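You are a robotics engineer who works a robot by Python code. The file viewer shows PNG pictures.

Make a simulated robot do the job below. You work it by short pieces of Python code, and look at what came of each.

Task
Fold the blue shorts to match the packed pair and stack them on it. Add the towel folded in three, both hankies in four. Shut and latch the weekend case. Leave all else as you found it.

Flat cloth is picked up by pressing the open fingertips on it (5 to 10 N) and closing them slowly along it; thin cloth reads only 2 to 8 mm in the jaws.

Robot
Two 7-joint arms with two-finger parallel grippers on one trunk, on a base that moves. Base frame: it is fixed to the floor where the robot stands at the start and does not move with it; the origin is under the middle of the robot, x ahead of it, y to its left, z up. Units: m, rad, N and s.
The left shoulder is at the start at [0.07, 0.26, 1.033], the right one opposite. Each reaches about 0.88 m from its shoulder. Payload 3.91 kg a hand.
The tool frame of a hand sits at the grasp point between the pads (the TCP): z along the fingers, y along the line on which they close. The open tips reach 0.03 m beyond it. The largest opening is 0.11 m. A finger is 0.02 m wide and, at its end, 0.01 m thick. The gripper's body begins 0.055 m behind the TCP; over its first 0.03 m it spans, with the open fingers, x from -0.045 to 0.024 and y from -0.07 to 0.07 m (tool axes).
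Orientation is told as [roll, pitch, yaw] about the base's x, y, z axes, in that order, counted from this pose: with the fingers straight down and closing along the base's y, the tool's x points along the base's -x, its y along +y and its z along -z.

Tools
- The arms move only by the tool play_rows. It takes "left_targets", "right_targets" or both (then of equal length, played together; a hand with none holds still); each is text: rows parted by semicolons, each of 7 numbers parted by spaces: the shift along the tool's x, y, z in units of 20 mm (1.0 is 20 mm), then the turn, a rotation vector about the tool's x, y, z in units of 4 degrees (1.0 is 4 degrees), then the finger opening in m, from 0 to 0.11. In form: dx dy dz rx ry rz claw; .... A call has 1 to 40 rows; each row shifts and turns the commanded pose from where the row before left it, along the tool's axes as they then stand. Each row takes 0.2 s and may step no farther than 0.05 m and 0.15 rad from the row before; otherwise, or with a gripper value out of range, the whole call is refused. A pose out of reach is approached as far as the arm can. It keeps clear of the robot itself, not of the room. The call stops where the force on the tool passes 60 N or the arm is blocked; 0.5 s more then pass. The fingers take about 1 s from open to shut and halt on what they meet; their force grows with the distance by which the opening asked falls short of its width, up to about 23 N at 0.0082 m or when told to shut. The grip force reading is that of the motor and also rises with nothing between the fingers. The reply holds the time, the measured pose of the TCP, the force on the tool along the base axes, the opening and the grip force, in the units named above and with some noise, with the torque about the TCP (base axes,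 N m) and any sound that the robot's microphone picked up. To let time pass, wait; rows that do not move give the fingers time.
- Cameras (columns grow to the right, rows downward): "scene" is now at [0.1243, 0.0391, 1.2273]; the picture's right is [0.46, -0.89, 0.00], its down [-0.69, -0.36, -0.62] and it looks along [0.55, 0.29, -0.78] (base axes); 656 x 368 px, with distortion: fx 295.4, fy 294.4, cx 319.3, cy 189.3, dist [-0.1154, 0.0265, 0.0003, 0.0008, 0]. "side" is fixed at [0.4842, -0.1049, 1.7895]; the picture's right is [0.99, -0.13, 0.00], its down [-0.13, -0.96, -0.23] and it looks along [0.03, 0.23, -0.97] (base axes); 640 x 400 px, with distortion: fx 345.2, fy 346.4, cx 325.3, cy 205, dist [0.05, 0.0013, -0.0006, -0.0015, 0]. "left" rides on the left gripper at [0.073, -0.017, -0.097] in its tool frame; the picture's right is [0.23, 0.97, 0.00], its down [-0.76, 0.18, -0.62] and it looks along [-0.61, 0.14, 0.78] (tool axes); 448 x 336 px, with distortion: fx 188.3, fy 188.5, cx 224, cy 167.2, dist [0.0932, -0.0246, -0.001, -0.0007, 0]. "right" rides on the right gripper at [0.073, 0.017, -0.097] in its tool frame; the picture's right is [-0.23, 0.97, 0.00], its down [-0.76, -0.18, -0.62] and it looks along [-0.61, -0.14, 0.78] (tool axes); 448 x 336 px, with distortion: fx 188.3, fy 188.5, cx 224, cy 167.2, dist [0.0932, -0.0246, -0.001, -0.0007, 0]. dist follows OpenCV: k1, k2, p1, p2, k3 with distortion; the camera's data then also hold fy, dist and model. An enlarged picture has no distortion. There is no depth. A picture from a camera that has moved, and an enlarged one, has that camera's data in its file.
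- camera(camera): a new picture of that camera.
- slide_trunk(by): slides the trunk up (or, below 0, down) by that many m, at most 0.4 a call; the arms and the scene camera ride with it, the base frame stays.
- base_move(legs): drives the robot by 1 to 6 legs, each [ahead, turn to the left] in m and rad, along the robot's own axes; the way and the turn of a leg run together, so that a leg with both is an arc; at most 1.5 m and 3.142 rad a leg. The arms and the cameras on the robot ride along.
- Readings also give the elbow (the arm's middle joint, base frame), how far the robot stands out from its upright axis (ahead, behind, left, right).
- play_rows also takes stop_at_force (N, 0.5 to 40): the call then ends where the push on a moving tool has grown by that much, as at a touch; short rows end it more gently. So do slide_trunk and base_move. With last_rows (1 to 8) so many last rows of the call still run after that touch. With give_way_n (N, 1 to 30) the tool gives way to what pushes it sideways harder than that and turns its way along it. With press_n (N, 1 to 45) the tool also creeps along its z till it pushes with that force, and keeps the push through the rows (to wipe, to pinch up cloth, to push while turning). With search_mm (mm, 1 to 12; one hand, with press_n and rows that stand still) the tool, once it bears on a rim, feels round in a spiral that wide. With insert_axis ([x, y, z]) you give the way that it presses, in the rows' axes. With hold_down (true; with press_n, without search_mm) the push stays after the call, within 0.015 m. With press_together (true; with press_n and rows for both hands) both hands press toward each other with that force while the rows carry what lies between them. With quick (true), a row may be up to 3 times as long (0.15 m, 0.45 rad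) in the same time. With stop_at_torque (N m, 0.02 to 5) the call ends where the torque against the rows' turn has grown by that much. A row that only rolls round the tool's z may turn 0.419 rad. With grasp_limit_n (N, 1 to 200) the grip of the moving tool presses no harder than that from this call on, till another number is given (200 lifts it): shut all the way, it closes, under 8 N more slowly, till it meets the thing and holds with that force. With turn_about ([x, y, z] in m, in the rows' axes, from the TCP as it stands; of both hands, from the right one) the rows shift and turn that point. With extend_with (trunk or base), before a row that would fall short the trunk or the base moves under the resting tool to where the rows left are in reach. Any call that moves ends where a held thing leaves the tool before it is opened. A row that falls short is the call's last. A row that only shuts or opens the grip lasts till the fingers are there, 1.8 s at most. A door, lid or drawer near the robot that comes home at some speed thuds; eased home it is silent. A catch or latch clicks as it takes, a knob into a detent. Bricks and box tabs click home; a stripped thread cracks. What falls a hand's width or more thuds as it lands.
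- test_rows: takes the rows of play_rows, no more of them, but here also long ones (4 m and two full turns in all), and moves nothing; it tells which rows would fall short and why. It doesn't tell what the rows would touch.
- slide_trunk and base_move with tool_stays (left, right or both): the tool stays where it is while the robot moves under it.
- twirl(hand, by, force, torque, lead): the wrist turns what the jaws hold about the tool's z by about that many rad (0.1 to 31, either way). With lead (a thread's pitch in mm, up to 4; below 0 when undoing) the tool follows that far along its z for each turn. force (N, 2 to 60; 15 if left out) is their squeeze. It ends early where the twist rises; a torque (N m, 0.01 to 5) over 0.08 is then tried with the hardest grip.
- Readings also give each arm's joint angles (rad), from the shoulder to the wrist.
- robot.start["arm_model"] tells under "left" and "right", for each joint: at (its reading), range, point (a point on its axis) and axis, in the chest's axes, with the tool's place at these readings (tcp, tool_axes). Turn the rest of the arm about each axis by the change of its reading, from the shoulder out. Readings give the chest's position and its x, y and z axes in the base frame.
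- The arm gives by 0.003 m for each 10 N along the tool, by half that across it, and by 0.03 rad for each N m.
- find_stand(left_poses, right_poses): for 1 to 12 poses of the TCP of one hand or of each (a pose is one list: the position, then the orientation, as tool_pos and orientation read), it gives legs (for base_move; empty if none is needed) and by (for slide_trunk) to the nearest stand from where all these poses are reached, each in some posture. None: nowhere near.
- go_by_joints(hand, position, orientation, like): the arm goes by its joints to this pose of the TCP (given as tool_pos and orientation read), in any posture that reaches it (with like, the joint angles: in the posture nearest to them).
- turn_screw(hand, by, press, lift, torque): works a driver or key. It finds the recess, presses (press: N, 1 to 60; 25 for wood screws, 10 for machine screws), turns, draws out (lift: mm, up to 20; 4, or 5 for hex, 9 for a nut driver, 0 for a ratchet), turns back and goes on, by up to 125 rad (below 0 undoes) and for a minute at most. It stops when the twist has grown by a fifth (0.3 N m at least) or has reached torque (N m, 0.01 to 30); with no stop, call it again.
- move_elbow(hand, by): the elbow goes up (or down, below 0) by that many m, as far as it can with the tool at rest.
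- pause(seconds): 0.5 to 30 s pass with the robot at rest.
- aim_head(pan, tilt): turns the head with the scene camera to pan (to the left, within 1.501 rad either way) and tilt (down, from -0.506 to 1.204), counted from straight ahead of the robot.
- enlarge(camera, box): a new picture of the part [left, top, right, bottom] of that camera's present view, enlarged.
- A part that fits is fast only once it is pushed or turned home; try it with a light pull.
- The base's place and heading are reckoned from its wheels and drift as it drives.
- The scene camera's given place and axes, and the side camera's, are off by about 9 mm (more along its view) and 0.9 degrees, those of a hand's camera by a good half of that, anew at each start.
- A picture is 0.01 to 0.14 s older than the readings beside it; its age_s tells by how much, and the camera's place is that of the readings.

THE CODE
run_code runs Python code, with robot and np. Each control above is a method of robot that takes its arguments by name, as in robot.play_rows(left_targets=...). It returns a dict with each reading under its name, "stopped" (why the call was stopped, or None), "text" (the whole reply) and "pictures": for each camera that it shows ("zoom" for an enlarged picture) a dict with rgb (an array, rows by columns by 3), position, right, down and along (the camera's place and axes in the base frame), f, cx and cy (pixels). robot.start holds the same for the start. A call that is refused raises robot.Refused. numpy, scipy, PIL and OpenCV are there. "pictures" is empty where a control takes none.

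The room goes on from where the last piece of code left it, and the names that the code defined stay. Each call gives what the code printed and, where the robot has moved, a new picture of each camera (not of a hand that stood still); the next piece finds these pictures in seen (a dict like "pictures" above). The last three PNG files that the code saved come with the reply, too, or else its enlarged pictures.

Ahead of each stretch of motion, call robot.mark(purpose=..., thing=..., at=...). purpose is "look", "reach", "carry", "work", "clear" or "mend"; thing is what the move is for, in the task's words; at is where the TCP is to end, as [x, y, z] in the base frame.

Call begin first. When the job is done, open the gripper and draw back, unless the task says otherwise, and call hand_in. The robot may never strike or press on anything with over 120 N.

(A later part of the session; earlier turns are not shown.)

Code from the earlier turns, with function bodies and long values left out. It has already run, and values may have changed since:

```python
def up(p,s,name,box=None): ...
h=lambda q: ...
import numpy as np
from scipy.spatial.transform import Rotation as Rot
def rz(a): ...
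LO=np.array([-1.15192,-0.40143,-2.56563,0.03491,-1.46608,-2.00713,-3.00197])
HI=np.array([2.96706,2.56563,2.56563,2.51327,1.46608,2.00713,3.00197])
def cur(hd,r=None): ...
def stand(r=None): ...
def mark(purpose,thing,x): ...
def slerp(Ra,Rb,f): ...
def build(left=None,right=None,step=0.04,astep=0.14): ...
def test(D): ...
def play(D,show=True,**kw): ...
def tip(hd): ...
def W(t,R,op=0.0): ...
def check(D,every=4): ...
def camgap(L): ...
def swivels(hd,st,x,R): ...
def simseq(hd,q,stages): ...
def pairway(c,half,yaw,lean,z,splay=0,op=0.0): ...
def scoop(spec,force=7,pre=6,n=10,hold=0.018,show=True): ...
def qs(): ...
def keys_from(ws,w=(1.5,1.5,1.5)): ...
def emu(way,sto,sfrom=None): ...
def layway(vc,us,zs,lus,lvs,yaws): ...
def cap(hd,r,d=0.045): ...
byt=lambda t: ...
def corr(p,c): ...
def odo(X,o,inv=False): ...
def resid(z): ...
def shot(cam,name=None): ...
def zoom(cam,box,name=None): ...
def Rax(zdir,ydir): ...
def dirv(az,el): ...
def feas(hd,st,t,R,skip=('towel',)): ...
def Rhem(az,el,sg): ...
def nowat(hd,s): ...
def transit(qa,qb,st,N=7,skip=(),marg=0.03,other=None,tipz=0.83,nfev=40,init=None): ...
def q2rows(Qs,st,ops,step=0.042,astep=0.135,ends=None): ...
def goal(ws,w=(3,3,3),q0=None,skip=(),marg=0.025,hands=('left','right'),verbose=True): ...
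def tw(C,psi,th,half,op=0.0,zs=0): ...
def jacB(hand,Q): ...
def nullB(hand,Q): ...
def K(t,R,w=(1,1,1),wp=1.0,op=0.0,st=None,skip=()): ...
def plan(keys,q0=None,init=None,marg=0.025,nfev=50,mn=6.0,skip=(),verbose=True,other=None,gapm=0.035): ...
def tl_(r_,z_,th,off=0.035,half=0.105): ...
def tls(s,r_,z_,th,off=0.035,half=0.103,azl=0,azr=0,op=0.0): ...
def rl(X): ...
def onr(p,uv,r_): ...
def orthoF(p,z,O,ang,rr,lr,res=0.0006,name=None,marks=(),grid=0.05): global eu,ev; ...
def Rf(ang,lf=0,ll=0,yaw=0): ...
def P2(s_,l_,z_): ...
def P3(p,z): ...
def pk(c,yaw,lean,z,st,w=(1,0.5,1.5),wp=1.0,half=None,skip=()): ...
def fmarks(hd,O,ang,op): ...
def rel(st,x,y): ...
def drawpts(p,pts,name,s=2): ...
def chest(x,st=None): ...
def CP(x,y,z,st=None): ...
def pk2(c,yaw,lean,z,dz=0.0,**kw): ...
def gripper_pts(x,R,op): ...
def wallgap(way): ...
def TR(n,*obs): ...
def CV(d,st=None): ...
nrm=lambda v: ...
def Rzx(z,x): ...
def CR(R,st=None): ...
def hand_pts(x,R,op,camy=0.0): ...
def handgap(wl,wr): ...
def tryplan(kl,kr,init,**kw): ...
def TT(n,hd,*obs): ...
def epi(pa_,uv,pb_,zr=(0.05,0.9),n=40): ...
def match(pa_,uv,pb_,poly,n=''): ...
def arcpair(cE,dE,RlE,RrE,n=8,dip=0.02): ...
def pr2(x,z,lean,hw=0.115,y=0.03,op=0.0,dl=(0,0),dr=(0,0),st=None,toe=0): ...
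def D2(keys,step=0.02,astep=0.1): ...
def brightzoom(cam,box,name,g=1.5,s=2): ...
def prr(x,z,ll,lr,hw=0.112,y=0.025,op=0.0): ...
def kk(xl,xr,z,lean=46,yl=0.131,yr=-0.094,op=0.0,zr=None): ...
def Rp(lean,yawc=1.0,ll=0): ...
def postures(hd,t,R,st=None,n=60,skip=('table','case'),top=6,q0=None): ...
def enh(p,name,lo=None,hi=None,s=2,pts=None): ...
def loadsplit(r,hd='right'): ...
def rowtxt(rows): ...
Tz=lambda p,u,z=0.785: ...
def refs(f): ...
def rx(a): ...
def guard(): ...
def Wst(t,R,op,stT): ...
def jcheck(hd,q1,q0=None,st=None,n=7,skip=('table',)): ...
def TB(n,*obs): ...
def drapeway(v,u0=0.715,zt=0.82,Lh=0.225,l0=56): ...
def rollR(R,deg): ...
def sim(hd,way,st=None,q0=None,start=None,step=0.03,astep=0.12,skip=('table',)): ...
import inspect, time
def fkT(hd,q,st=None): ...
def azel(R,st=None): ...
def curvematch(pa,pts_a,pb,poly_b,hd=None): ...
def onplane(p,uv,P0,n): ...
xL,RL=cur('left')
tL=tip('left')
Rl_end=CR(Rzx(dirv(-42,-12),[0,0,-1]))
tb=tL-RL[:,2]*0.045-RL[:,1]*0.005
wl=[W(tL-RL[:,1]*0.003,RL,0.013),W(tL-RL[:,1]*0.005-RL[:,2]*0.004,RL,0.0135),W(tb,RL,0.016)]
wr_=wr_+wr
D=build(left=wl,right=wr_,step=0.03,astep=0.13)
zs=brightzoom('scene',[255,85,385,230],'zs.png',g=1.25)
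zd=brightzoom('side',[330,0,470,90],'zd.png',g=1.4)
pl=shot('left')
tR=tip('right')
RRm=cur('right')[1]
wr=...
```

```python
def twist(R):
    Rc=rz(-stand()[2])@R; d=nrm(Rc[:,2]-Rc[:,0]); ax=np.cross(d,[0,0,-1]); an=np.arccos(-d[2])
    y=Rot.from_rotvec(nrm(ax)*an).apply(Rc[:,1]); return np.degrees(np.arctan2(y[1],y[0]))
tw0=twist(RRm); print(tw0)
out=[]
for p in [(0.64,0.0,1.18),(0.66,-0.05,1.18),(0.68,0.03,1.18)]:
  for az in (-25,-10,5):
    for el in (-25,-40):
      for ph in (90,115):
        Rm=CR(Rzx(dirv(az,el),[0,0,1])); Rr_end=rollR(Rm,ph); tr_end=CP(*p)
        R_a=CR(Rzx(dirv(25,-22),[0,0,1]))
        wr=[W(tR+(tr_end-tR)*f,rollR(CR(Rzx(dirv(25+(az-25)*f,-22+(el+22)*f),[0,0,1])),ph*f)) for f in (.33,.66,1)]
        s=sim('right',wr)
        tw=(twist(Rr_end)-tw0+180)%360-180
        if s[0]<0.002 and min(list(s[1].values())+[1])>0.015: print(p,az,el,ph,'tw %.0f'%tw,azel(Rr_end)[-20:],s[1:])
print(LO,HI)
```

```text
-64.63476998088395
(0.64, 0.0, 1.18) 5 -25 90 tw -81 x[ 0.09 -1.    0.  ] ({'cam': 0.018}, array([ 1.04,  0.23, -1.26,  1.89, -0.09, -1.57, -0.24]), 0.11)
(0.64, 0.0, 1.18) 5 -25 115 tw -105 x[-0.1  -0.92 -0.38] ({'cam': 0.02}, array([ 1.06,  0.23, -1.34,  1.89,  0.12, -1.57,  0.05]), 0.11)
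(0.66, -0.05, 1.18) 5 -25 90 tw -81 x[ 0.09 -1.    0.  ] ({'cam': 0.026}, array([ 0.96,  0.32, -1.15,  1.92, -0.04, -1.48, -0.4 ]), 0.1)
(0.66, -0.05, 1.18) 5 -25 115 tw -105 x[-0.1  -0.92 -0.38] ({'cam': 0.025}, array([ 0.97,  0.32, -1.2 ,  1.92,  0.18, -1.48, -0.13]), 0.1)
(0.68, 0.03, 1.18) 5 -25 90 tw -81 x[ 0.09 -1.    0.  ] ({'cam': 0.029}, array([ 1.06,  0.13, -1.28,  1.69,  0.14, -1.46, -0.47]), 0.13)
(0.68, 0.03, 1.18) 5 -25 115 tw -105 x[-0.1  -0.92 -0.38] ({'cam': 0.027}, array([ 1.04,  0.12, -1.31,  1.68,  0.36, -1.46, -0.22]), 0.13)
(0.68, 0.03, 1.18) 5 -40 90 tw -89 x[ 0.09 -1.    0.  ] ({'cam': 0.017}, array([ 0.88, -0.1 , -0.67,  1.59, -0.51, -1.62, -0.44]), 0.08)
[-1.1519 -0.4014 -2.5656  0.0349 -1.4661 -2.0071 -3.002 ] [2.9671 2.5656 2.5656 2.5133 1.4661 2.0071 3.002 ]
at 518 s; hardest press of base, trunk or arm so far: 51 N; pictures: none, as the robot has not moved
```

```python
ql0=qs()['left']; tL=tip('left'); RL=cur('left')[1]
for p in [(0.62,0.06,0.96),(0.64,0.09,0.96)]:
  for az,el in [(0,-15),(15,-15),(30,-15),(15,-30)]:
    Re=CR(Rzx(dirv(az,el),[0,0,-1])); te=CP(*p); tp=te-Re[:,2]*0.07
    wl=[W(tL+(tp-tL)*f,slerp(RL,Re,f),0.03) for f in (.5,1)]+[W(te,Re,0.03)]
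    print(p,az,el,sim('left',wl))
for p,az,el,ph in [((0.68,0.03,1.2),8,-22,125),((0.68,0.05,1.2),12,-22,135),((0.67,0.03,1.2),10,-20,130)]:
    wr=[W(tR+(CP(*p)-tR)*f,rollR(CR(Rzx(dirv(25+(az-25)*f,-22+(el+22)*f),[0,0,1])),ph*f)) for f in (.33,.66,1)]
    print(p,az,el,ph,'tw %.0f'%((twist(wr[-1][1])-tw0+180)%360-180),sim('right',wr))
```

```text
(0.62, 0.06, 0.96) 0 -15 (2.6755561484354447e-05, {'self': -0.02}, array([ 0.03, -0.32, -0.31,  1.54,  0.4 , -0.25, -0.32]), 0.13)
(0.62, 0.06, 0.96) 15 -15 (0.0001660697377325125, {'self': -0.029}, array([ 0.16, -0.34, -0.55,  1.33,  0.9 , -0.15, -0.18]), 0.24)
(0.62, 0.06, 0.96) 30 -15 (0.025685162594723806, {'self': -0.035}, array([ 0.44, -0.35, -0.95,  0.87,  1.42, -0.41,  0.21]), 0.29)
(0.62, 0.06, 0.96) 15 -30 (0.0001353825453949125, {'self': -0.031}, array([ 0.26, -0.3 , -0.65,  1.41,  1.1 , -0.58, -0.27]), 0.26)
(0.64, 0.09, 0.96) 0 -15 (2.047926330301099e-05, {'self': -0.009}, array([ 0.08, -0.25, -0.28,  1.53,  0.37, -0.29, -0.25]), 0.12)
(0.64, 0.09, 0.96) 15 -15 (7.616463355241016e-05, {'self': -0.028}, array([ 0.17, -0.33, -0.43,  1.35,  0.79, -0.16, -0.22]), 0.22)
(0.64, 0.09, 0.96) 30 -15 (0.009540593036458232, {'self': -0.031}, array([ 0.42, -0.34, -0.78,  0.92,  1.32, -0.3 ,  0.14]), 0.25)
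(0.64, 0.09, 0.96) 15 -30 (8.564033368508755e-05, {'self': -0.03}, array([ 0.26, -0.3 , -0.51,  1.43,  0.98, -0.57, -0.3 ]), 0.24)
(0.68, 0.03, 1.2) 8 -22 125 tw -112 (0.00019713128768195797, {'cam': 0.03}, array([ 1.03,  0.13, -1.31,  1.72,  0.5 , -1.41, -0.21]), 0.12)
(0.68, 0.05, 1.2) 12 -22 135 tw -121 (0.00011751605843367197, {'cam': 0.037}, array([ 0.93,  0.05, -1.17,  1.69,  0.57, -1.33, -0.29]), 0.12)
(0.67, 0.03, 1.2) 10 -20 130 tw -115 (0.000132840182869557, {'cam': 0.033}, array([ 1.03,  0.15, -1.37,  1.76,  0.64, -1.38, -0.22]), 0.12)
at 518 s; hardest press of base, trunk or arm so far: 51 N; pictures: none, as the robot has not moved
```

```python
p,az,el,ph=(0.66,0.04,1.225),15,-22,145
wr=[W(tR+(CP(*p)-tR)*f,rollR(CR(Rzx(dirv(25+(az-25)*f,-22+(el+22)*f),[0,0,1])),ph*f)) for f in (.25,.5,.75,1)]
print('tw %.0f'%((twist(wr[-1][1])-tw0+180)%360-180),sim('right',wr))
D=build(right=wr,step=0.03,astep=0.12); t_=test(D); print(len(D['right']),t_)
if 'every row' in t_:
    mark('carry','red hanky',wr[-1][0]); r=play(D); time.sleep(2.5)
    zs=brightzoom('scene',[235,75,385,230],'zs.png',g=1.25); zd=brightzoom('side',[330,0,470,90],'zd.png',g=1.4); pl=shot('left'); up(pl,2,'zl.png')
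```

```text
tw -132 (0.00019053996009020917, {'cam': 0.032}, array([ 0.91,  0.09, -1.09,  1.83,  0.43, -1.39, -0.08]), 0.08)
24 every row is in reach
t 523.0 stopped: None stand [0.302 0.052 0.249 1.383]
  l [0.7384 0.3017 1.0161] lean [ 77. -66.] yaw-28 open 0.0296 grip 0.1 F [-0.4 -0.4 -0.5] q [-0.06  0.42 -0.31  1.99 -0.44 -0.26  0.44] cam 0.106
  r [0.9071 0.2399 1.2359] lean [65. 50.] yaw44 open 0.0018 grip 22.6 F [ 0.6  0.5 -0.4] q [ 0.92  0.1  -1.1   1.83  0.38 -1.4  -0.01] cam 0.033
   > right joints allow a turn about the tool's z of: [1.92, -5.76]
   > hardest press of base, trunk or arm so far: 51 N
at 524 s; hardest press of base, trunk or arm so far: 51 N; pictures: scene, right, side, zs.png, zd.png, zl.png
```

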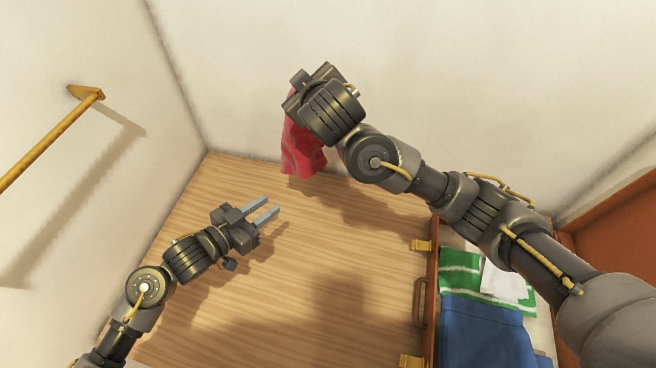

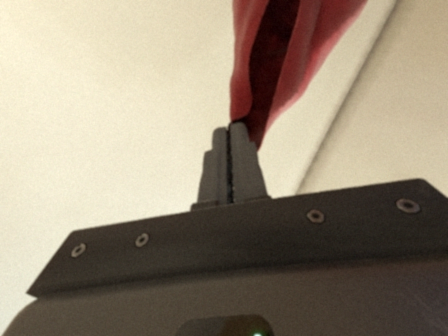

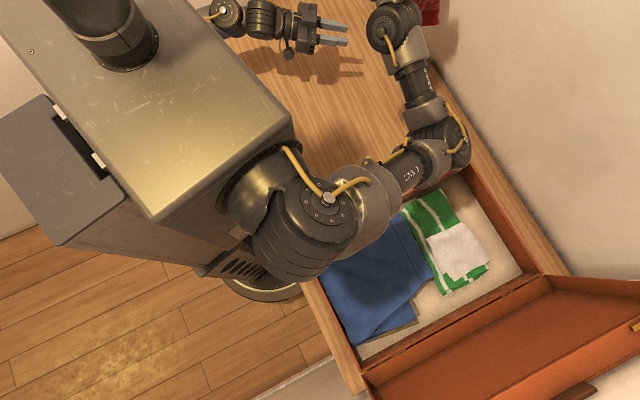

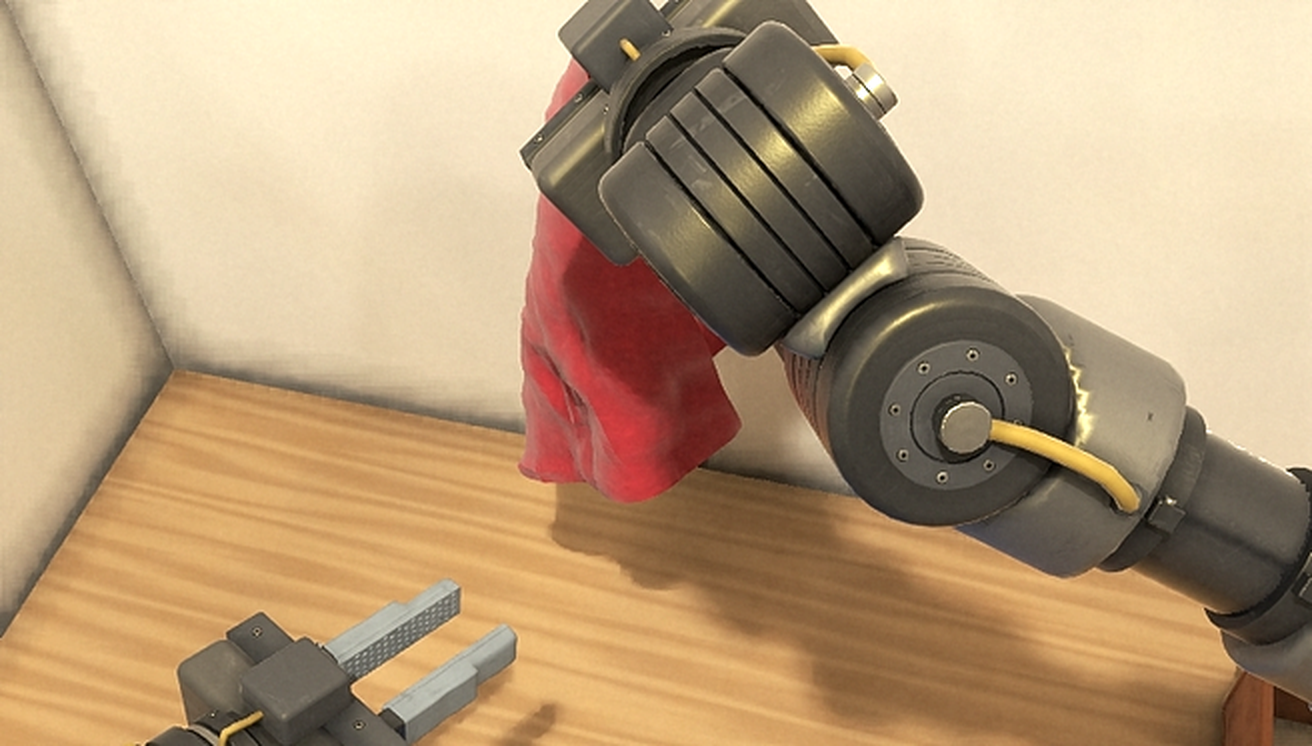

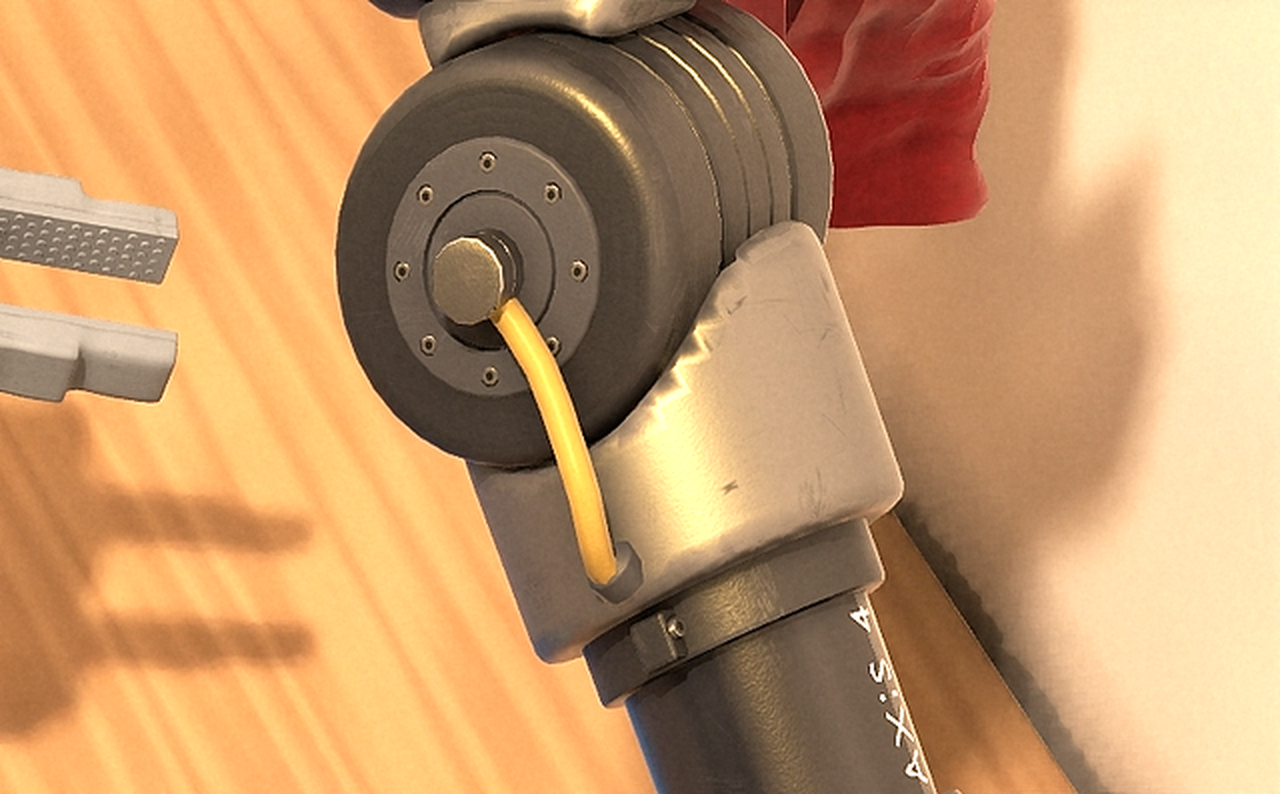

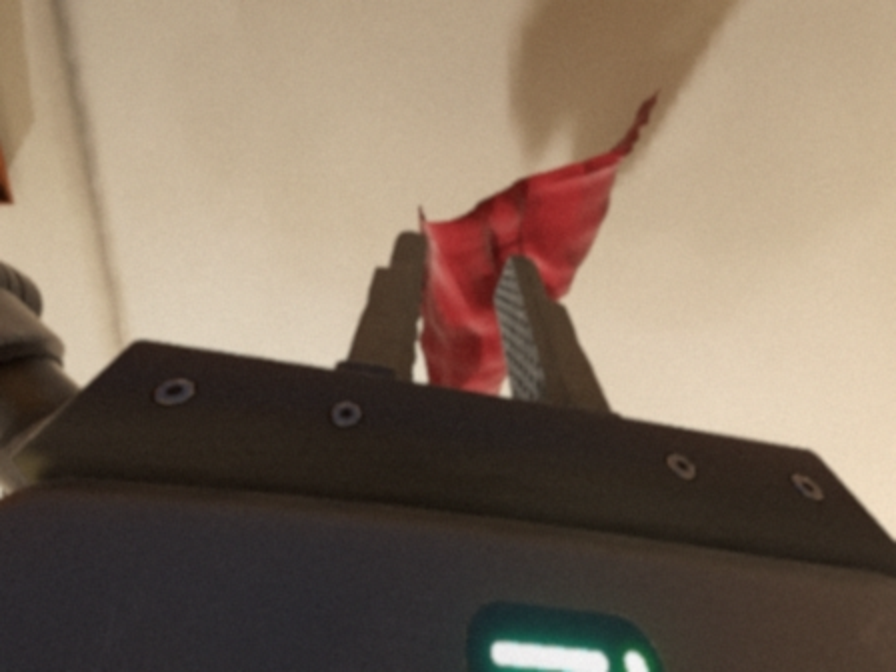

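```python
tR=tip('right'); RRm=cur('right')[1]; qr0=qs()['right']
K2c=TR('K2',(zs,h((741,426))),(pl,h((420,207))))
for p in [(0.62,0.0,1.13),(0.66,0.0,1.13),(0.60,-0.06,1.13)]:
  for az,el in [(15,-55),(40,-55),(60,-55),(40,-65),(70,-65),(90,-60)]:
    for yaz in (150,170):
        # roll so that y_R's horizontal direction is yaz
        Rm=Rzx(dirv(az,el),[0,0,1])
        ph=min(np.arange(0,270,2),key=lambda f:abs((np.degrees(np.arctan2(*rollR(Rm,f)[[1,0],1]))-yaz+180)%360-180))
        wr=[W(tR+(CP(*p)-tR)*f,rollR(CR(Rzx(dirv(15+(az-15)*f,-22+(el+22)*f),[0,0,1])),145+(ph-145)*f)) for f in (.33,.66,1)]
        s=sim('right',wr)
        print(p,az,el,yaz,ph,'%.3f'%s[0],s[1:])
```

```text
K2 [ 0.622 -0.014  1.017] [0. 0.]
(0.62, 0.0, 1.13) 15 -55 150 130 0.000 ({'self': 0.057, 'cam': 0.005}, array([ 0.66, -0.17, -0.54,  1.76,  0.06, -1.82, -0.6 ]), 0.12)
(0.62, 0.0, 1.13) 15 -55 170 110 0.000 ({'self': 0.053, 'cam': 0.016}, array([ 0.64, -0.2 , -0.48,  1.75, -0.08, -1.82, -0.87]), 0.11)
(0.62, 0.0, 1.13) 40 -55 150 156 0.000 ({'self': 0.028, 'cam': 0.019}, array([ 0.6 , -0.35, -0.22,  1.74,  0.19, -1.83, -0.95]), 0.27)
(0.62, 0.0, 1.13) 40 -55 170 134 0.000 ({'self': 0.028, 'cam': 0.025}, array([ 0.6 , -0.35, -0.22,  1.74,  0.2 , -1.83, -1.34]), 0.24)
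(0.62, 0.0, 1.13) 60 -55 150 180 0.003 ({'self': 0.028, 'cam': 0.025}, array([ 0.69, -0.35, -0.2 ,  1.61,  0.68, -1.96, -1.28]), 1.85)
(0.62, 0.0, 1.13) 60 -55 170 156 0.074 ({'wallB': 0.059, 'self': 0.029, 'cam': 0.023}, array([ 0.88, -0.35,  0.28,  1.15, -1.42, -1.52, -0.02]), 0.9)
(0.62, 0.0, 1.13) 40 -65 150 158 0.001 ({'self': 0.041, 'cam': 0.002}, array([ 0.69, -0.35, -0.21,  1.62,  0.04, -1.96, -0.75]), 0.21)
(0.62, 0.0, 1.13) 40 -65 170 138 0.001 ({'self': 0.039, 'cam': 0.018}, array([ 0.69, -0.35, -0.21,  1.62,  0.04, -1.96, -1.1 ]), 0.21)
(0.62, 0.0, 1.13) 70 -65 150 192 0.026 ({'self': 0.033, 'cam': 0.014}, array([ 0.76, -0.35, -0.2 ,  1.45,  0.51, -1.96, -1.07]), 1.48)
(0.62, 0.0, 1.13) 70 -65 170 168 0.026 ({'self': 0.033, 'cam': 0.028}, array([ 0.76, -0.35, -0.2 ,  1.45,  0.51, -1.96, -1.49]), 1.54)
(0.62, 0.0, 1.13) 90 -60 150 214 0.074 ({'wallB': 0.016, 'self': 0.039, 'cam': -0.007}, array([ 1.21, -0.35,  0.84,  0.52, -1.42, -1.96,  0.4 ]), 1.29)
(0.62, 0.0, 1.13) 90 -60 170 192 0.074 ({'wallB': 0.016, 'self': 0.039, 'cam': -0.01}, array([ 1.21, -0.35,  0.84,  0.52, -1.42, -1.96,  0.01]), 1.22)
(0.66, 0.0, 1.13) 15 -55 150 130 0.000 ({'self': 0.063, 'cam': 0.012}, array([ 0.71, -0.21, -0.45,  1.6 , -0.02, -1.73, -0.61]), 0.14)
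(0.66, 0.0, 1.13) 15 -55 170 110 0.000 ({'self': 0.061, 'cam': 0.02}, array([ 0.71, -0.22, -0.39,  1.6 , -0.17, -1.73, -0.86]), 0.11)
(0.66, 0.0, 1.13) 40 -55 150 156 0.000 ({'self': 0.038, 'cam': 0.025}, array([ 0.69, -0.35, -0.21,  1.57,  0.38, -1.76, -1.12]), 0.38)
(0.66, 0.0, 1.13) 40 -55 170 134 0.000 ({'self': 0.036, 'cam': 0.028}, array([ 0.69, -0.35, -0.21,  1.57,  0.4 , -1.76, -1.52]), 0.46)
(0.66, 0.0, 1.13) 60 -55 150 180 0.040 ({'wallB': 0.025, 'self': 0.032, 'cam': 0.018}, array([ 1.02, -0.35,  0.48,  0.94, -1.42, -1.63,  0.3 ]), 1.02)
(0.66, 0.0, 1.13) 60 -55 170 156 0.041 ({'wallB': 0.028, 'self': 0.032, 'cam': 0.014}, array([ 1.02, -0.35,  0.48,  0.94, -1.42, -1.63, -0.12]), 1.02)
(0.66, 0.0, 1.13) 40 -65 150 158 0.000 ({'wallB': 0.067, 'self': 0.046, 'cam': 0.011}, array([ 0.78, -0.35, -0.17,  1.45,  0.09, -1.87, -0.82]), 0.22)
(0.66, 0.0, 1.13) 40 -65 170 138 0.000 ({'self': 0.045, 'cam': 0.021}, array([ 0.78, -0.35, -0.17,  1.45,  0.09, -1.87, -1.17]), 0.22)
(0.66, 0.0, 1.13) 70 -65 150 192 0.010 ({'wallB': 0.042, 'self': 0.036, 'cam': 0.023}, array([ 0.91, -0.35, -0.16,  1.23,  0.66, -1.96, -1.24]), 1.5)
(0.66, 0.0, 1.13) 70 -65 170 168 0.010 ({'wallB': 0.045, 'self': 0.035, 'cam': 0.029}, array([ 0.91, -0.35, -0.16,  1.23,  0.66, -1.96, -1.66]), 1.57)
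(0.66, 0.0, 1.13) 90 -60 150 214 0.049 ({'wallB': 0.012, 'self': 0.04, 'cam': -0.007}, array([ 1.21, -0.35,  0.86,  0.58, -1.42, -1.96,  0.37]), 1.06)
(0.66, 0.0, 1.13) 90 -60 170 192 0.049 ({'wallB': 0.012, 'self': 0.04, 'cam': -0.01}, array([ 1.21, -0.35,  0.86,  0.58, -1.42, -1.96, -0.02]), 1.0)
(0.6, -0.06, 1.13) 15 -55 150 130 0.000 ({'self': 0.054, 'cam': 0.005}, array([ 0.58, -0.11, -0.44,  1.93,  0.08, -1.89, -0.73]), 0.14)
(0.6, -0.06, 1.13) 15 -55 170 110 0.000 ({'self': 0.047, 'cam': 0.016}, array([ 0.56, -0.15, -0.37,  1.93, -0.04, -1.89, -1.03]), 0.13)
(0.6, -0.06, 1.13) 40 -55 150 156 0.000 ({'self': 0.022, 'cam': 0.018}, array([ 0.54, -0.33, -0.09,  1.89,  0.13, -1.94, -1.04]), 0.31)
(0.6, -0.06, 1.13) 40 -55 170 134 0.000 ({'self': 0.021, 'cam': 0.026}, array([ 0.54, -0.34, -0.07,  1.9 ,  0.11, -1.94, -1.42]), 0.25)
(0.6, -0.06, 1.13) 60 -55 150 180 0.026 ({'self': 0.03, 'cam': 0.025}, array([ 0.59, -0.35, -0.04,  1.78,  0.43, -1.96, -1.22]), 0.93)
(0.6, -0.06, 1.13) 60 -55 170 156 0.026 ({'self': 0.03, 'cam': 0.03}, array([ 0.59, -0.35, -0.04,  1.78,  0.43, -1.96, -1.64]), 1.02)
(0.6, -0.06, 1.13) 40 -65 150 158 0.031 ({'self': 0.035, 'cam': 0.005}, array([ 0.59, -0.2 , -0.3 ,  1.8 ,  0.35, -1.96, -1.  ]), 0.35)
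(0.6, -0.06, 1.13) 40 -65 170 138 0.024 ({'self': 0.032, 'cam': 0.018}, array([ 0.59, -0.35, -0.05,  1.78, -0.12, -1.96, -1.14]), 0.24)
(0.6, -0.06, 1.13) 70 -65 150 192 0.051 ({'self': 0.028, 'cam': 0.013}, array([ 0.66, -0.35, -0.02,  1.63,  0.21, -1.96, -0.98]), 0.82)
(0.6, -0.06, 1.13) 70 -65 170 168 0.051 ({'self': 0.027, 'cam': 0.027}, array([ 0.66, -0.35, -0.02,  1.63,  0.21, -1.96, -1.4 ]), 0.9)
(0.6, -0.06, 1.13) 90 -60 150 214 0.074 ({'wallB': 0.048, 'self': 0.035, 'cam': 0.02}, array([ 0.75, -0.35,  0.03,  1.43,  0.44, -1.96, -1.14]), 1.47)
(0.6, -0.06, 1.13) 90 -60 170 192 0.074 ({'wallB': 0.049, 'self': 0.034, 'cam': 0.031}, array([ 0.75, -0.35,  0.03,  1.43,  0.44, -1.96, -1.52]), 1.52)
at 524 s; hardest press of base, trunk or arm so far: 51 N; pictures: none, as the robot has not moved
```

```python
def Raef(az,el,ph): return rollR(CR(Rzx(dirv(az,el),[0,0,1])),ph)
for keys in ([((0.66,0.04,1.18),20,-38,125),((0.66,0.04,1.135),25,-52,120),((0.66,0.04,1.13),22,-52,135)],
             [((0.67,0.03,1.18),20,-38,125),((0.67,0.03,1.13),25,-50,118),((0.67,0.03,1.125),25,-50,138)],
             [((0.68,0.05,1.17),20,-38,125),((0.68,0.05,1.125),22,-50,115),((0.68,0.05,1.12),22,-50,135)]):
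    wr=[W(CP(*p),Raef(a_,e_,f_)) for p,a_,e_,f_ in keys]
    y=rz(-stand()[2])@wr[-1][1][:,1]
    print(sim('right',wr),'yaz %.0f'%np.degrees(np.arctan2(y[1],y[0])),test(build(right=wr)))
for p in [(0.63,0.09,0.89)]:
  for az,el in [(0,-20),(15,-20)]:
    print(p,az,el); postures('left',CP(*p),CR(Rzx(dirv(az,el),[0,0,-1])),top=4,skip=('case',))
```

```text
(3.1093341296614134e-05, {'self': 0.052, 'cam': 0.017}, array([ 0.69, -0.27, -0.42,  1.57, -0.1 , -1.64, -0.56]), 0.13) yaz 150 every row is in reach
(0.00011078501981653764, {'self': 0.05, 'cam': 0.023}, array([ 0.66, -0.28, -0.33,  1.57, -0.14, -1.58, -0.6 ]), 0.14) yaz 150 every row is in reach
(0.00012099089022052488, {'self': 0.059, 'cam': 0.024}, array([ 0.71, -0.26, -0.43,  1.48, -0.14, -1.53, -0.51]), 0.13) yaz 149 every row is in reach
(0.63, 0.09, 0.89) 0 -20
   [ 0.48  0.19 -1.37  1.27  0.92 -0.66  0.64] table 0.052 self 0.081 cam 0.092
   [ 1.14  0.09 -2.52  1.34  0.51 -1.32  2.02] table 0.052 cam 0.108 self 0.131
   [ 0.35  0.13 -1.08  1.29  0.82 -0.51  0.43] table 0.052 self 0.062 cam 0.095
   [ 0.68  0.23 -1.76  1.25  0.99 -0.87  0.93] table 0.052 cam 0.089 self 0.103
(0.63, 0.09, 0.89) 15 -20
   [ 0.89  0.06 -2.16  1.13  0.92 -1.38  1.42] table 0.052 cam 0.085 self 0.100
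   [ 1.05  0.06 -2.22  1.25  0.11 -1.49  2.23] table 0.052 cam 0.108 self 0.118
   [ 1.16 -0.27 -2.52  1.04 -1.16 -1.16 -2.62] table 0.052 self 0.094 cam 0.117
   [ 0.81  0.06 -2.04  1.07  1.08 -1.28  1.18] table 0.052 cam 0.080 self 0.089
at 524 s; hardest press of base, trunk or arm so far: 51 N; pictures: scene, side
```

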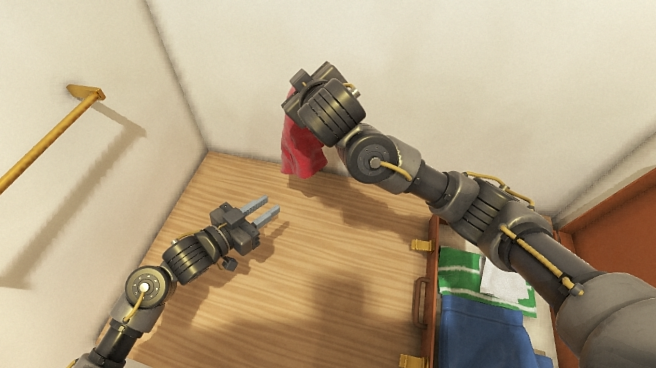

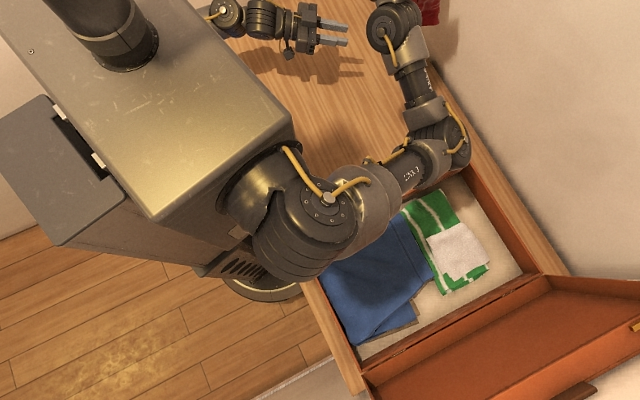

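```python
keys=[((0.665,0.035,1.185),20,-38,125),((0.665,0.035,1.135),25,-52,120)]
wr=[W(CP(*p),Raef(a_,e_,f_)) for p,a_,e_,f_ in keys]
print(sim('right',wr))
D=build(right=wr,step=0.02,astep=0.1); t_=test(D); print(len(D['right']),t_)
if 'every row' in t_:
    mark('carry','red hanky',wr[-1][0]); r=play(D); time.sleep(3)
    zs=brightzoom('scene',[235,90,385,240],'zs.png',g=1.25); zd=brightzoom('side',[330,0,470,90],'zd.png',g=1.4); pl=shot('left'); up(pl,2,'zl.png')
```

```text
(2.9698489633817435e-05, {'self': 0.053, 'cam': 0.026}, array([ 0.69, -0.31, -0.3 ,  1.56, -0.26, -1.64, -0.82]), 0.14)
8 every row is in reach
t 527.5 stopped: None stand [0.302 0.052 0.249 1.382]
  l [0.7386 0.3018 1.016 ] lean [ 77. -66.] yaw-28 open 0.0296 grip 0.0 F [-0.3 -0.5 -0.4] q [-0.06  0.42 -0.31  1.99 -0.44 -0.26  0.44] cam 0.106
  r [0.9242 0.2377 1.1584] lean [31. 26.] yaw93 open 0.0018 grip 22.7 F [ 0.4  0.4 -0.1] q [ 1.49  0.12 -1.44  1.43 -1.19 -0.58  1.23] wallB 0.104
   > right joints allow a turn about the tool's z of: [1.92, -4.887]
   > hardest press of base, trunk or arm so far: 51 N
at 530 s; hardest press of base, trunk or arm so far: 51 N; pictures: scene, right, side, zs.png, zd.png, zl.png
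```

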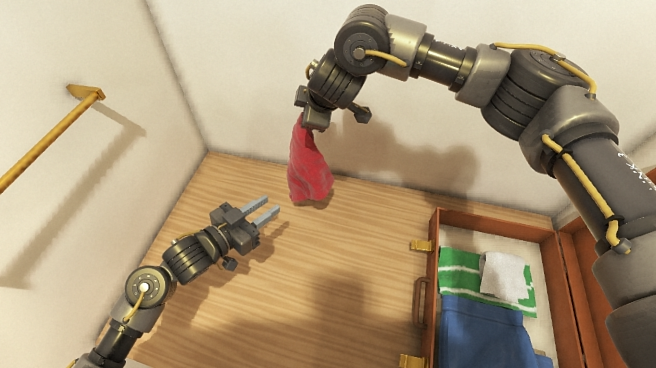

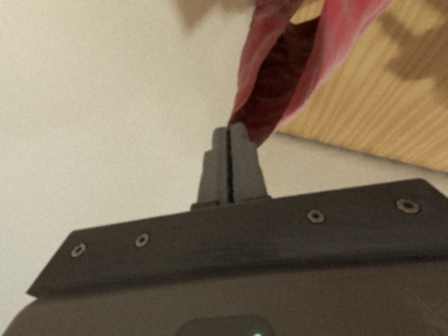

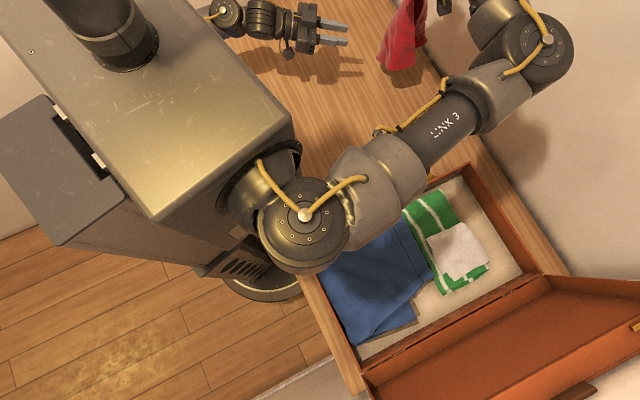

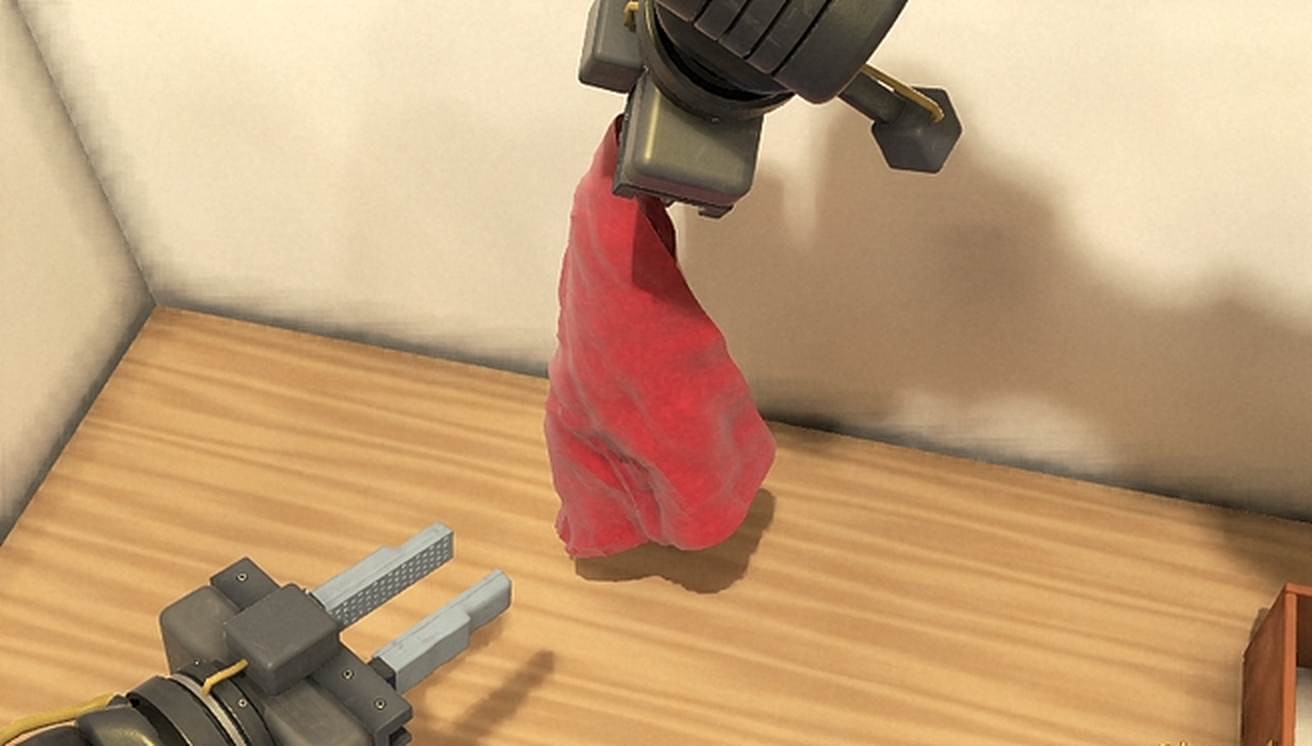

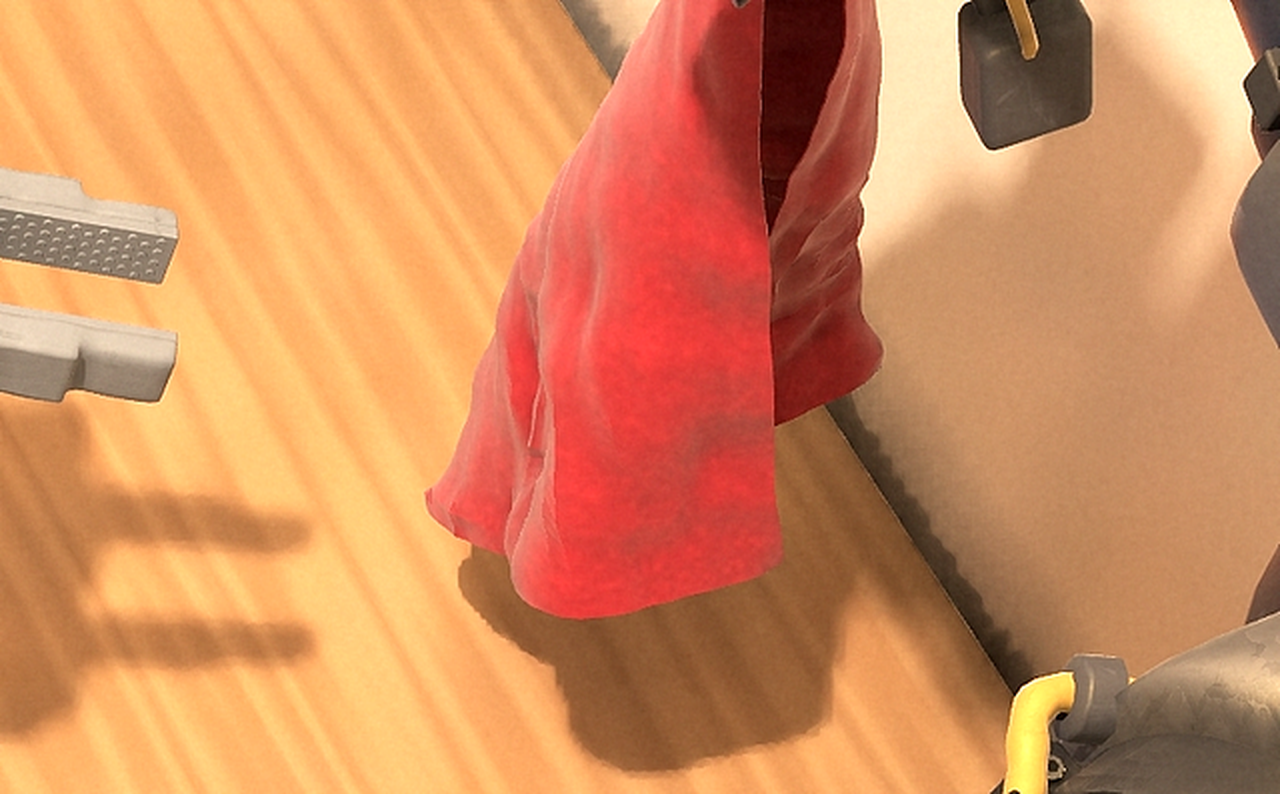

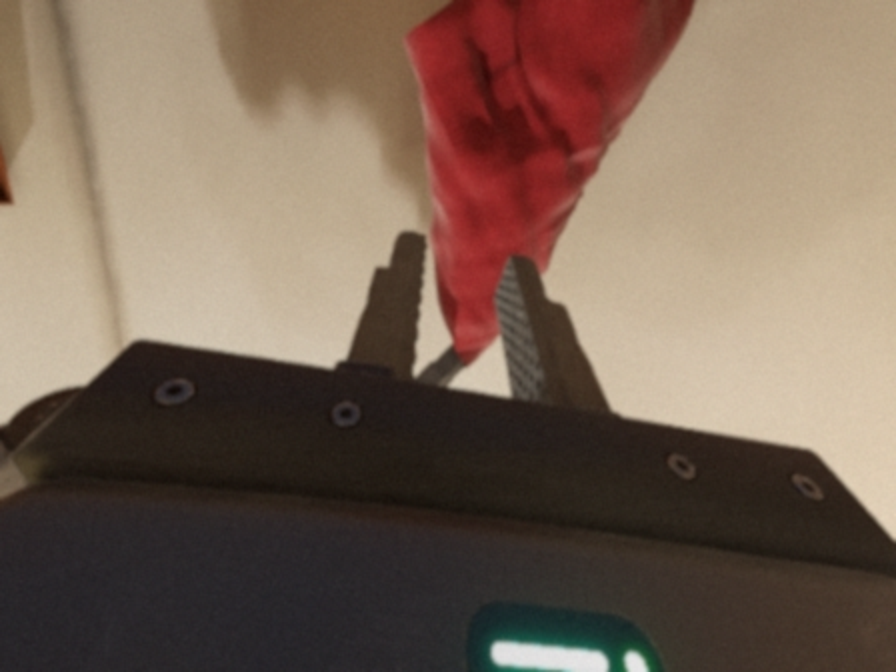

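```python
zr=brightzoom('right',[190,0,410,165],'zr.png',g=2.0)
zl=brightzoom('left',[190,140,270,200],'zl.png',g=2.0)
zd2=brightzoom('side',[375,0,455,50],'zd.png',g=1.6)
print(azel(cur('right')[1]))
```

```text
az 25 el -52 x[ 0.01 -0.95 -0.31]
at 530 s; hardest press of base, trunk or arm so far: 51 N; pictures: zr.png, zl.png, zd.png
```

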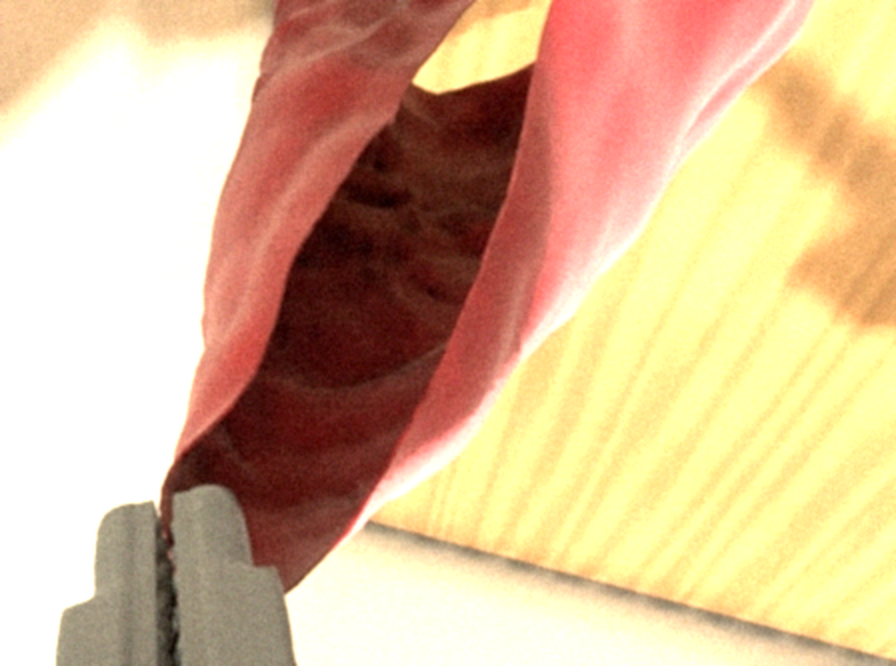

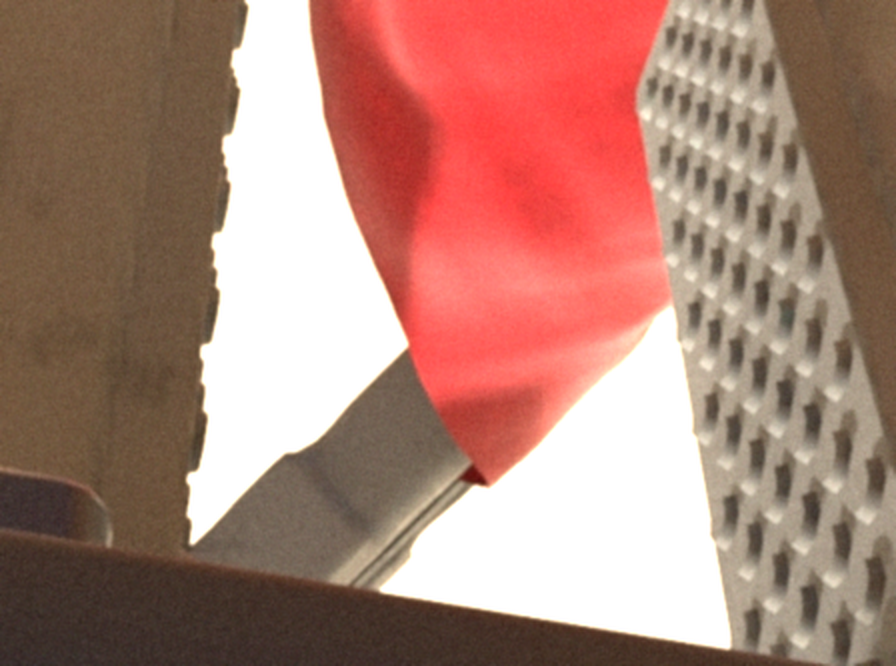

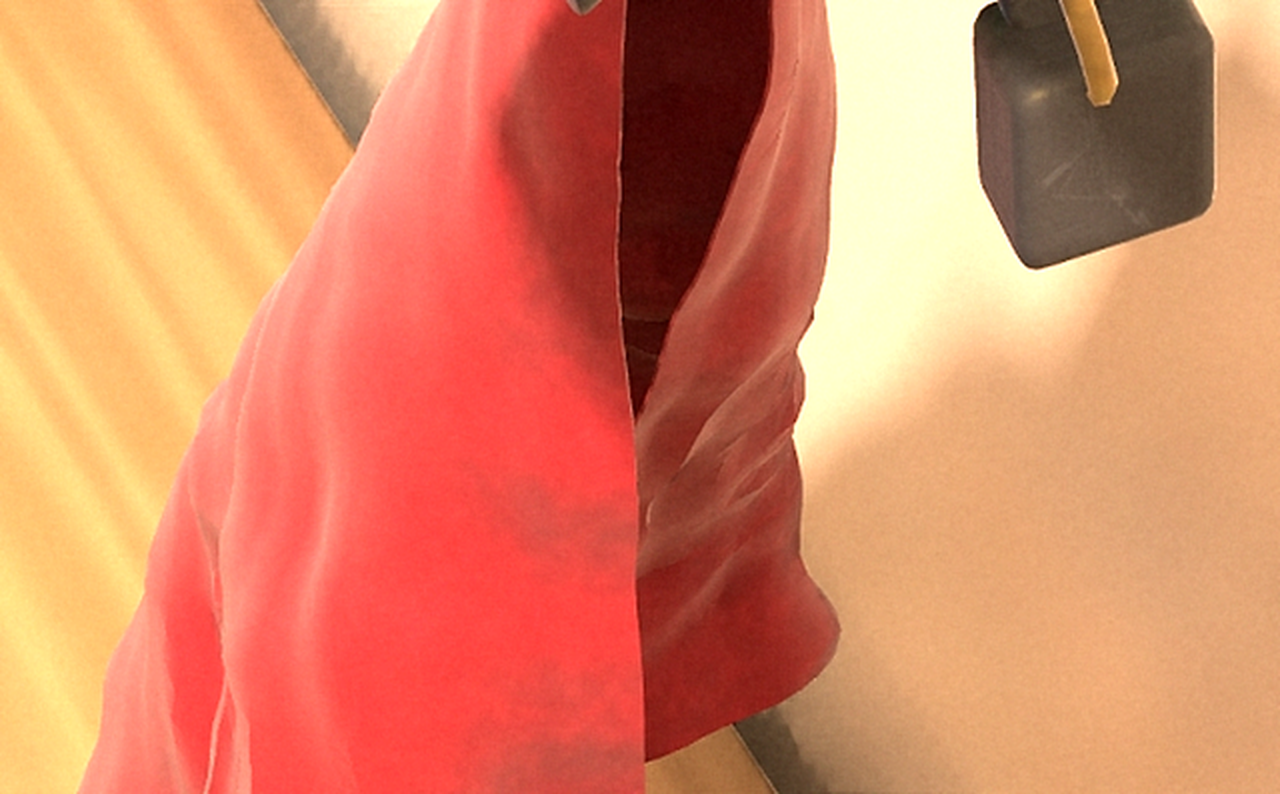

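```python
K2c=TR('K2',(zs,h((776,447))),(zd,h((779,562))))
Kf=TR('fold',(zs,h((695,550))),(zd,h((560,614))))
tR=tip('right'); RRm=cur('right')[1]
def Rdown(az,el,caz):
    z=dirv(az,el); R0_=Rzx([0,0,-1],dirv(caz,0)); ax=np.cross([0,0,-1],z)
    return CR(Rot.from_rotvec(nrm(ax)*np.arccos(-z[2])).as_matrix()@R0_)
for p in [(0.62,0.02,1.12),(0.60,-0.03,1.12)]:
  for az,el in [(45,-75),(45,-65),(10,-70)]:
    for cend in (-185,-215,-245):
        cs=np.linspace(-110,cend,4)
        wr=[W(tR+(CP(*p)-tR)*min(1,(i+1)/2),Rdown(az,el,c)) for i,c in enumerate(cs)]
        D=build(right=wr,step=0.03,astep=0.14)
        print(p,az,el,cend,sim('right',wr),test(D)[:150])
```

```text
K2 [ 0.634 -0.035  0.928] [0.003 0.003]
fold [0.593 0.012 0.885] [0.0015 0.0015]
(0.62, 0.02, 1.12) 45 -75 -185 (0.0001472025995348542, {}, array([ 1.58,  0.02, -1.47,  1.15, -1.42, -0.12,  2.78]), 0.15) every row is in reach
(0.62, 0.02, 1.12) 45 -75 -215 (0.04220707438878607, {}, array([ 1.57, -0.11, -1.45,  0.75, -1.42, -0.04,  2.95]), 0.15) right hand would fall short: row 18, 19 (row 18: joint 5, 7 at its end (1 is at the shoulder); short by 0.002 m and 0.122 rad; another posture of the 
(0.62, 0.02, 1.12) 45 -75 -245 (0.05649483634415062, {'wallB': 0.058}, array([ 1.53, -0.35, -0.59,  0.08, -1.42, -0.93,  2.95]), 0.52) right hand would fall short: row 17, 18, 19, 20, 21, 22 (row 17: joint 5, 7 at its end (1 is at the shoulder); short by 0.001 m and 0.122 rad; another
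(0.62, 0.02, 1.12) 45 -65 -185 (8.677234731661557e-05, {}, array([ 1.42,  0.13, -1.25,  1.37, -1.42, -0.38,  2.78]), 0.13) every row is in reach
(0.62, 0.02, 1.12) 45 -65 -215 (0.04263309665624029, {}, array([ 1.3 ,  0.09, -1.03,  1.18, -1.42, -0.47,  2.95]), 0.12) right hand would fall short: row 17, 18 (row 17: joint 5, 7 at its end (1 is at the shoulder); short by 0.001 m and 0.122 rad; another posture of the 
(0.62, 0.02, 1.12) 45 -65 -245 (0.07338940769975735, {}, array([ 0.96, -0.3 , -0.12,  1.03, -1.42, -1.51,  2.95]), 0.35) right hand would fall short: row 16, 17, 18, 19, 20, 21 (row 16: joint 5, 7 at its end (1 is at the shoulder); short by 0.001 m and 0.14 rad; another 
(0.62, 0.02, 1.12) 10 -70 -185 (0.00019581754397495816, {}, array([ 1.62, -0.03, -1.59,  1.27, -1.42, -0.26,  2.94]), 0.15) every row is in reach
(0.62, 0.02, 1.12) 10 -70 -215 (0.0604598953000433, {}, array([ 1.52, -0.15, -1.38,  0.77, -1.42, -0.32,  2.95]), 0.15) right hand would fall short: row 15, 16, 17, 18 (row 15: joint 5, 7 at its end (1 is at the shoulder); short by 0.001 m and 0.052 rad; another posture
(0.62, 0.02, 1.12) 10 -70 -245 (0.06855679450973937, {}, array([ 1.07, -0.35, -0.16,  0.85, -1.42, -1.71,  2.95]), 0.77) right hand would fall short: row 15, 16, 17, 18, 19, 20, 21 (row 15: joint 5, 7 at its end (1 is at the shoulder); short by 0.001 m and 0.122 rad; ano
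(0.6, -0.03, 1.12) 45 -75 -185 (0.0001909913006549641, {}, array([ 1.58,  0.17, -1.49,  1.41, -1.42, -0.11,  2.88]), 0.15) every row is in reach
(0.6, -0.03, 1.12) 45 -75 -215 (0.06174319349720836, {}, array([ 1.54,  0.1 , -1.43,  1.02, -1.42, -0.02,  2.95]), 0.14) right hand would fall short: row 17, 18, 19 (row 17: joint 5, 7 at its end (1 is at the shoulder); short by 0.001 m and 0.122 rad; another posture of 
(0.6, -0.03, 1.12) 45 -75 -245 (0.09588627796716219, {'wallB': 0.033}, array([ 1.5 , -0.35, -0.42,  0.08, -1.42, -1.2 ,  2.95]), 1.66) right hand would fall short: row 16, 17, 18, 19, 20, 21, 22 (row 16: joint 5, 7 at its end (1 is at the shoulder); short by 0.001 m and 0.105 rad; ano
(0.6, -0.03, 1.12) 45 -65 -185 (0.00018110046134655111, {}, array([ 1.43,  0.28, -1.29,  1.58, -1.42, -0.33,  2.87]), 0.14) every row is in reach
(0.6, -0.03, 1.12) 45 -65 -215 (0.05707065402245455, {}, array([ 1.26,  0.26, -1.03,  1.39, -1.42, -0.4 ,  2.95]), 0.12) right hand would fall short: row 16, 17, 18 (row 16: joint 5, 7 at its end (1 is at the shoulder); short by 0.001 m and 0.105 rad; another posture of 
(0.6, -0.03, 1.12) 45 -65 -245 (0.1022655758087441, {}, array([ 0.78, -0.14, -0.22,  1.39, -1.42, -1.36,  2.95]), 0.42) right hand would fall short: row 15, 16, 17, 18, 19, 20, 21 (row 15: joint 5, 7 at its end (1 is at the shoulder); short by 0.001 m and 0.087 rad; ano
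(0.6, -0.03, 1.12) 10 -70 -185 (0.013273209365860445, {}, array([ 1.62,  0.13, -1.58,  1.47, -1.42, -0.25,  2.95]), 0.15) every row is in reach
(0.6, -0.03, 1.12) 10 -70 -215 (0.08201721793461468, {}, array([ 1.46,  0.11, -1.32,  1.14, -1.42, -0.33,  2.95]), 0.14) right hand would fall short: row 15, 16, 17, 18 (row 15: joint 5, 7 at its end (1 is at the shoulder); short by 0.001 m and 0.122 rad; another posture
(0.6, -0.03, 1.12) 10 -70 -245 (0.10271055643427703, {'wallB': 0.061}, array([ 1.53, -0.35, -0.62,  0.08, -1.42, -1.08,  2.95]), 0.9) right hand would fall short: row 14, 15, 16, 17, 18, 19, 20, 21 (row 14: joint 5, 7 at its end (1 is at the shoulder); short by 0.002 m and 0.14 rad;
at 530 s; hardest press of base, trunk or arm so far: 51 N; pictures: scene, side
```

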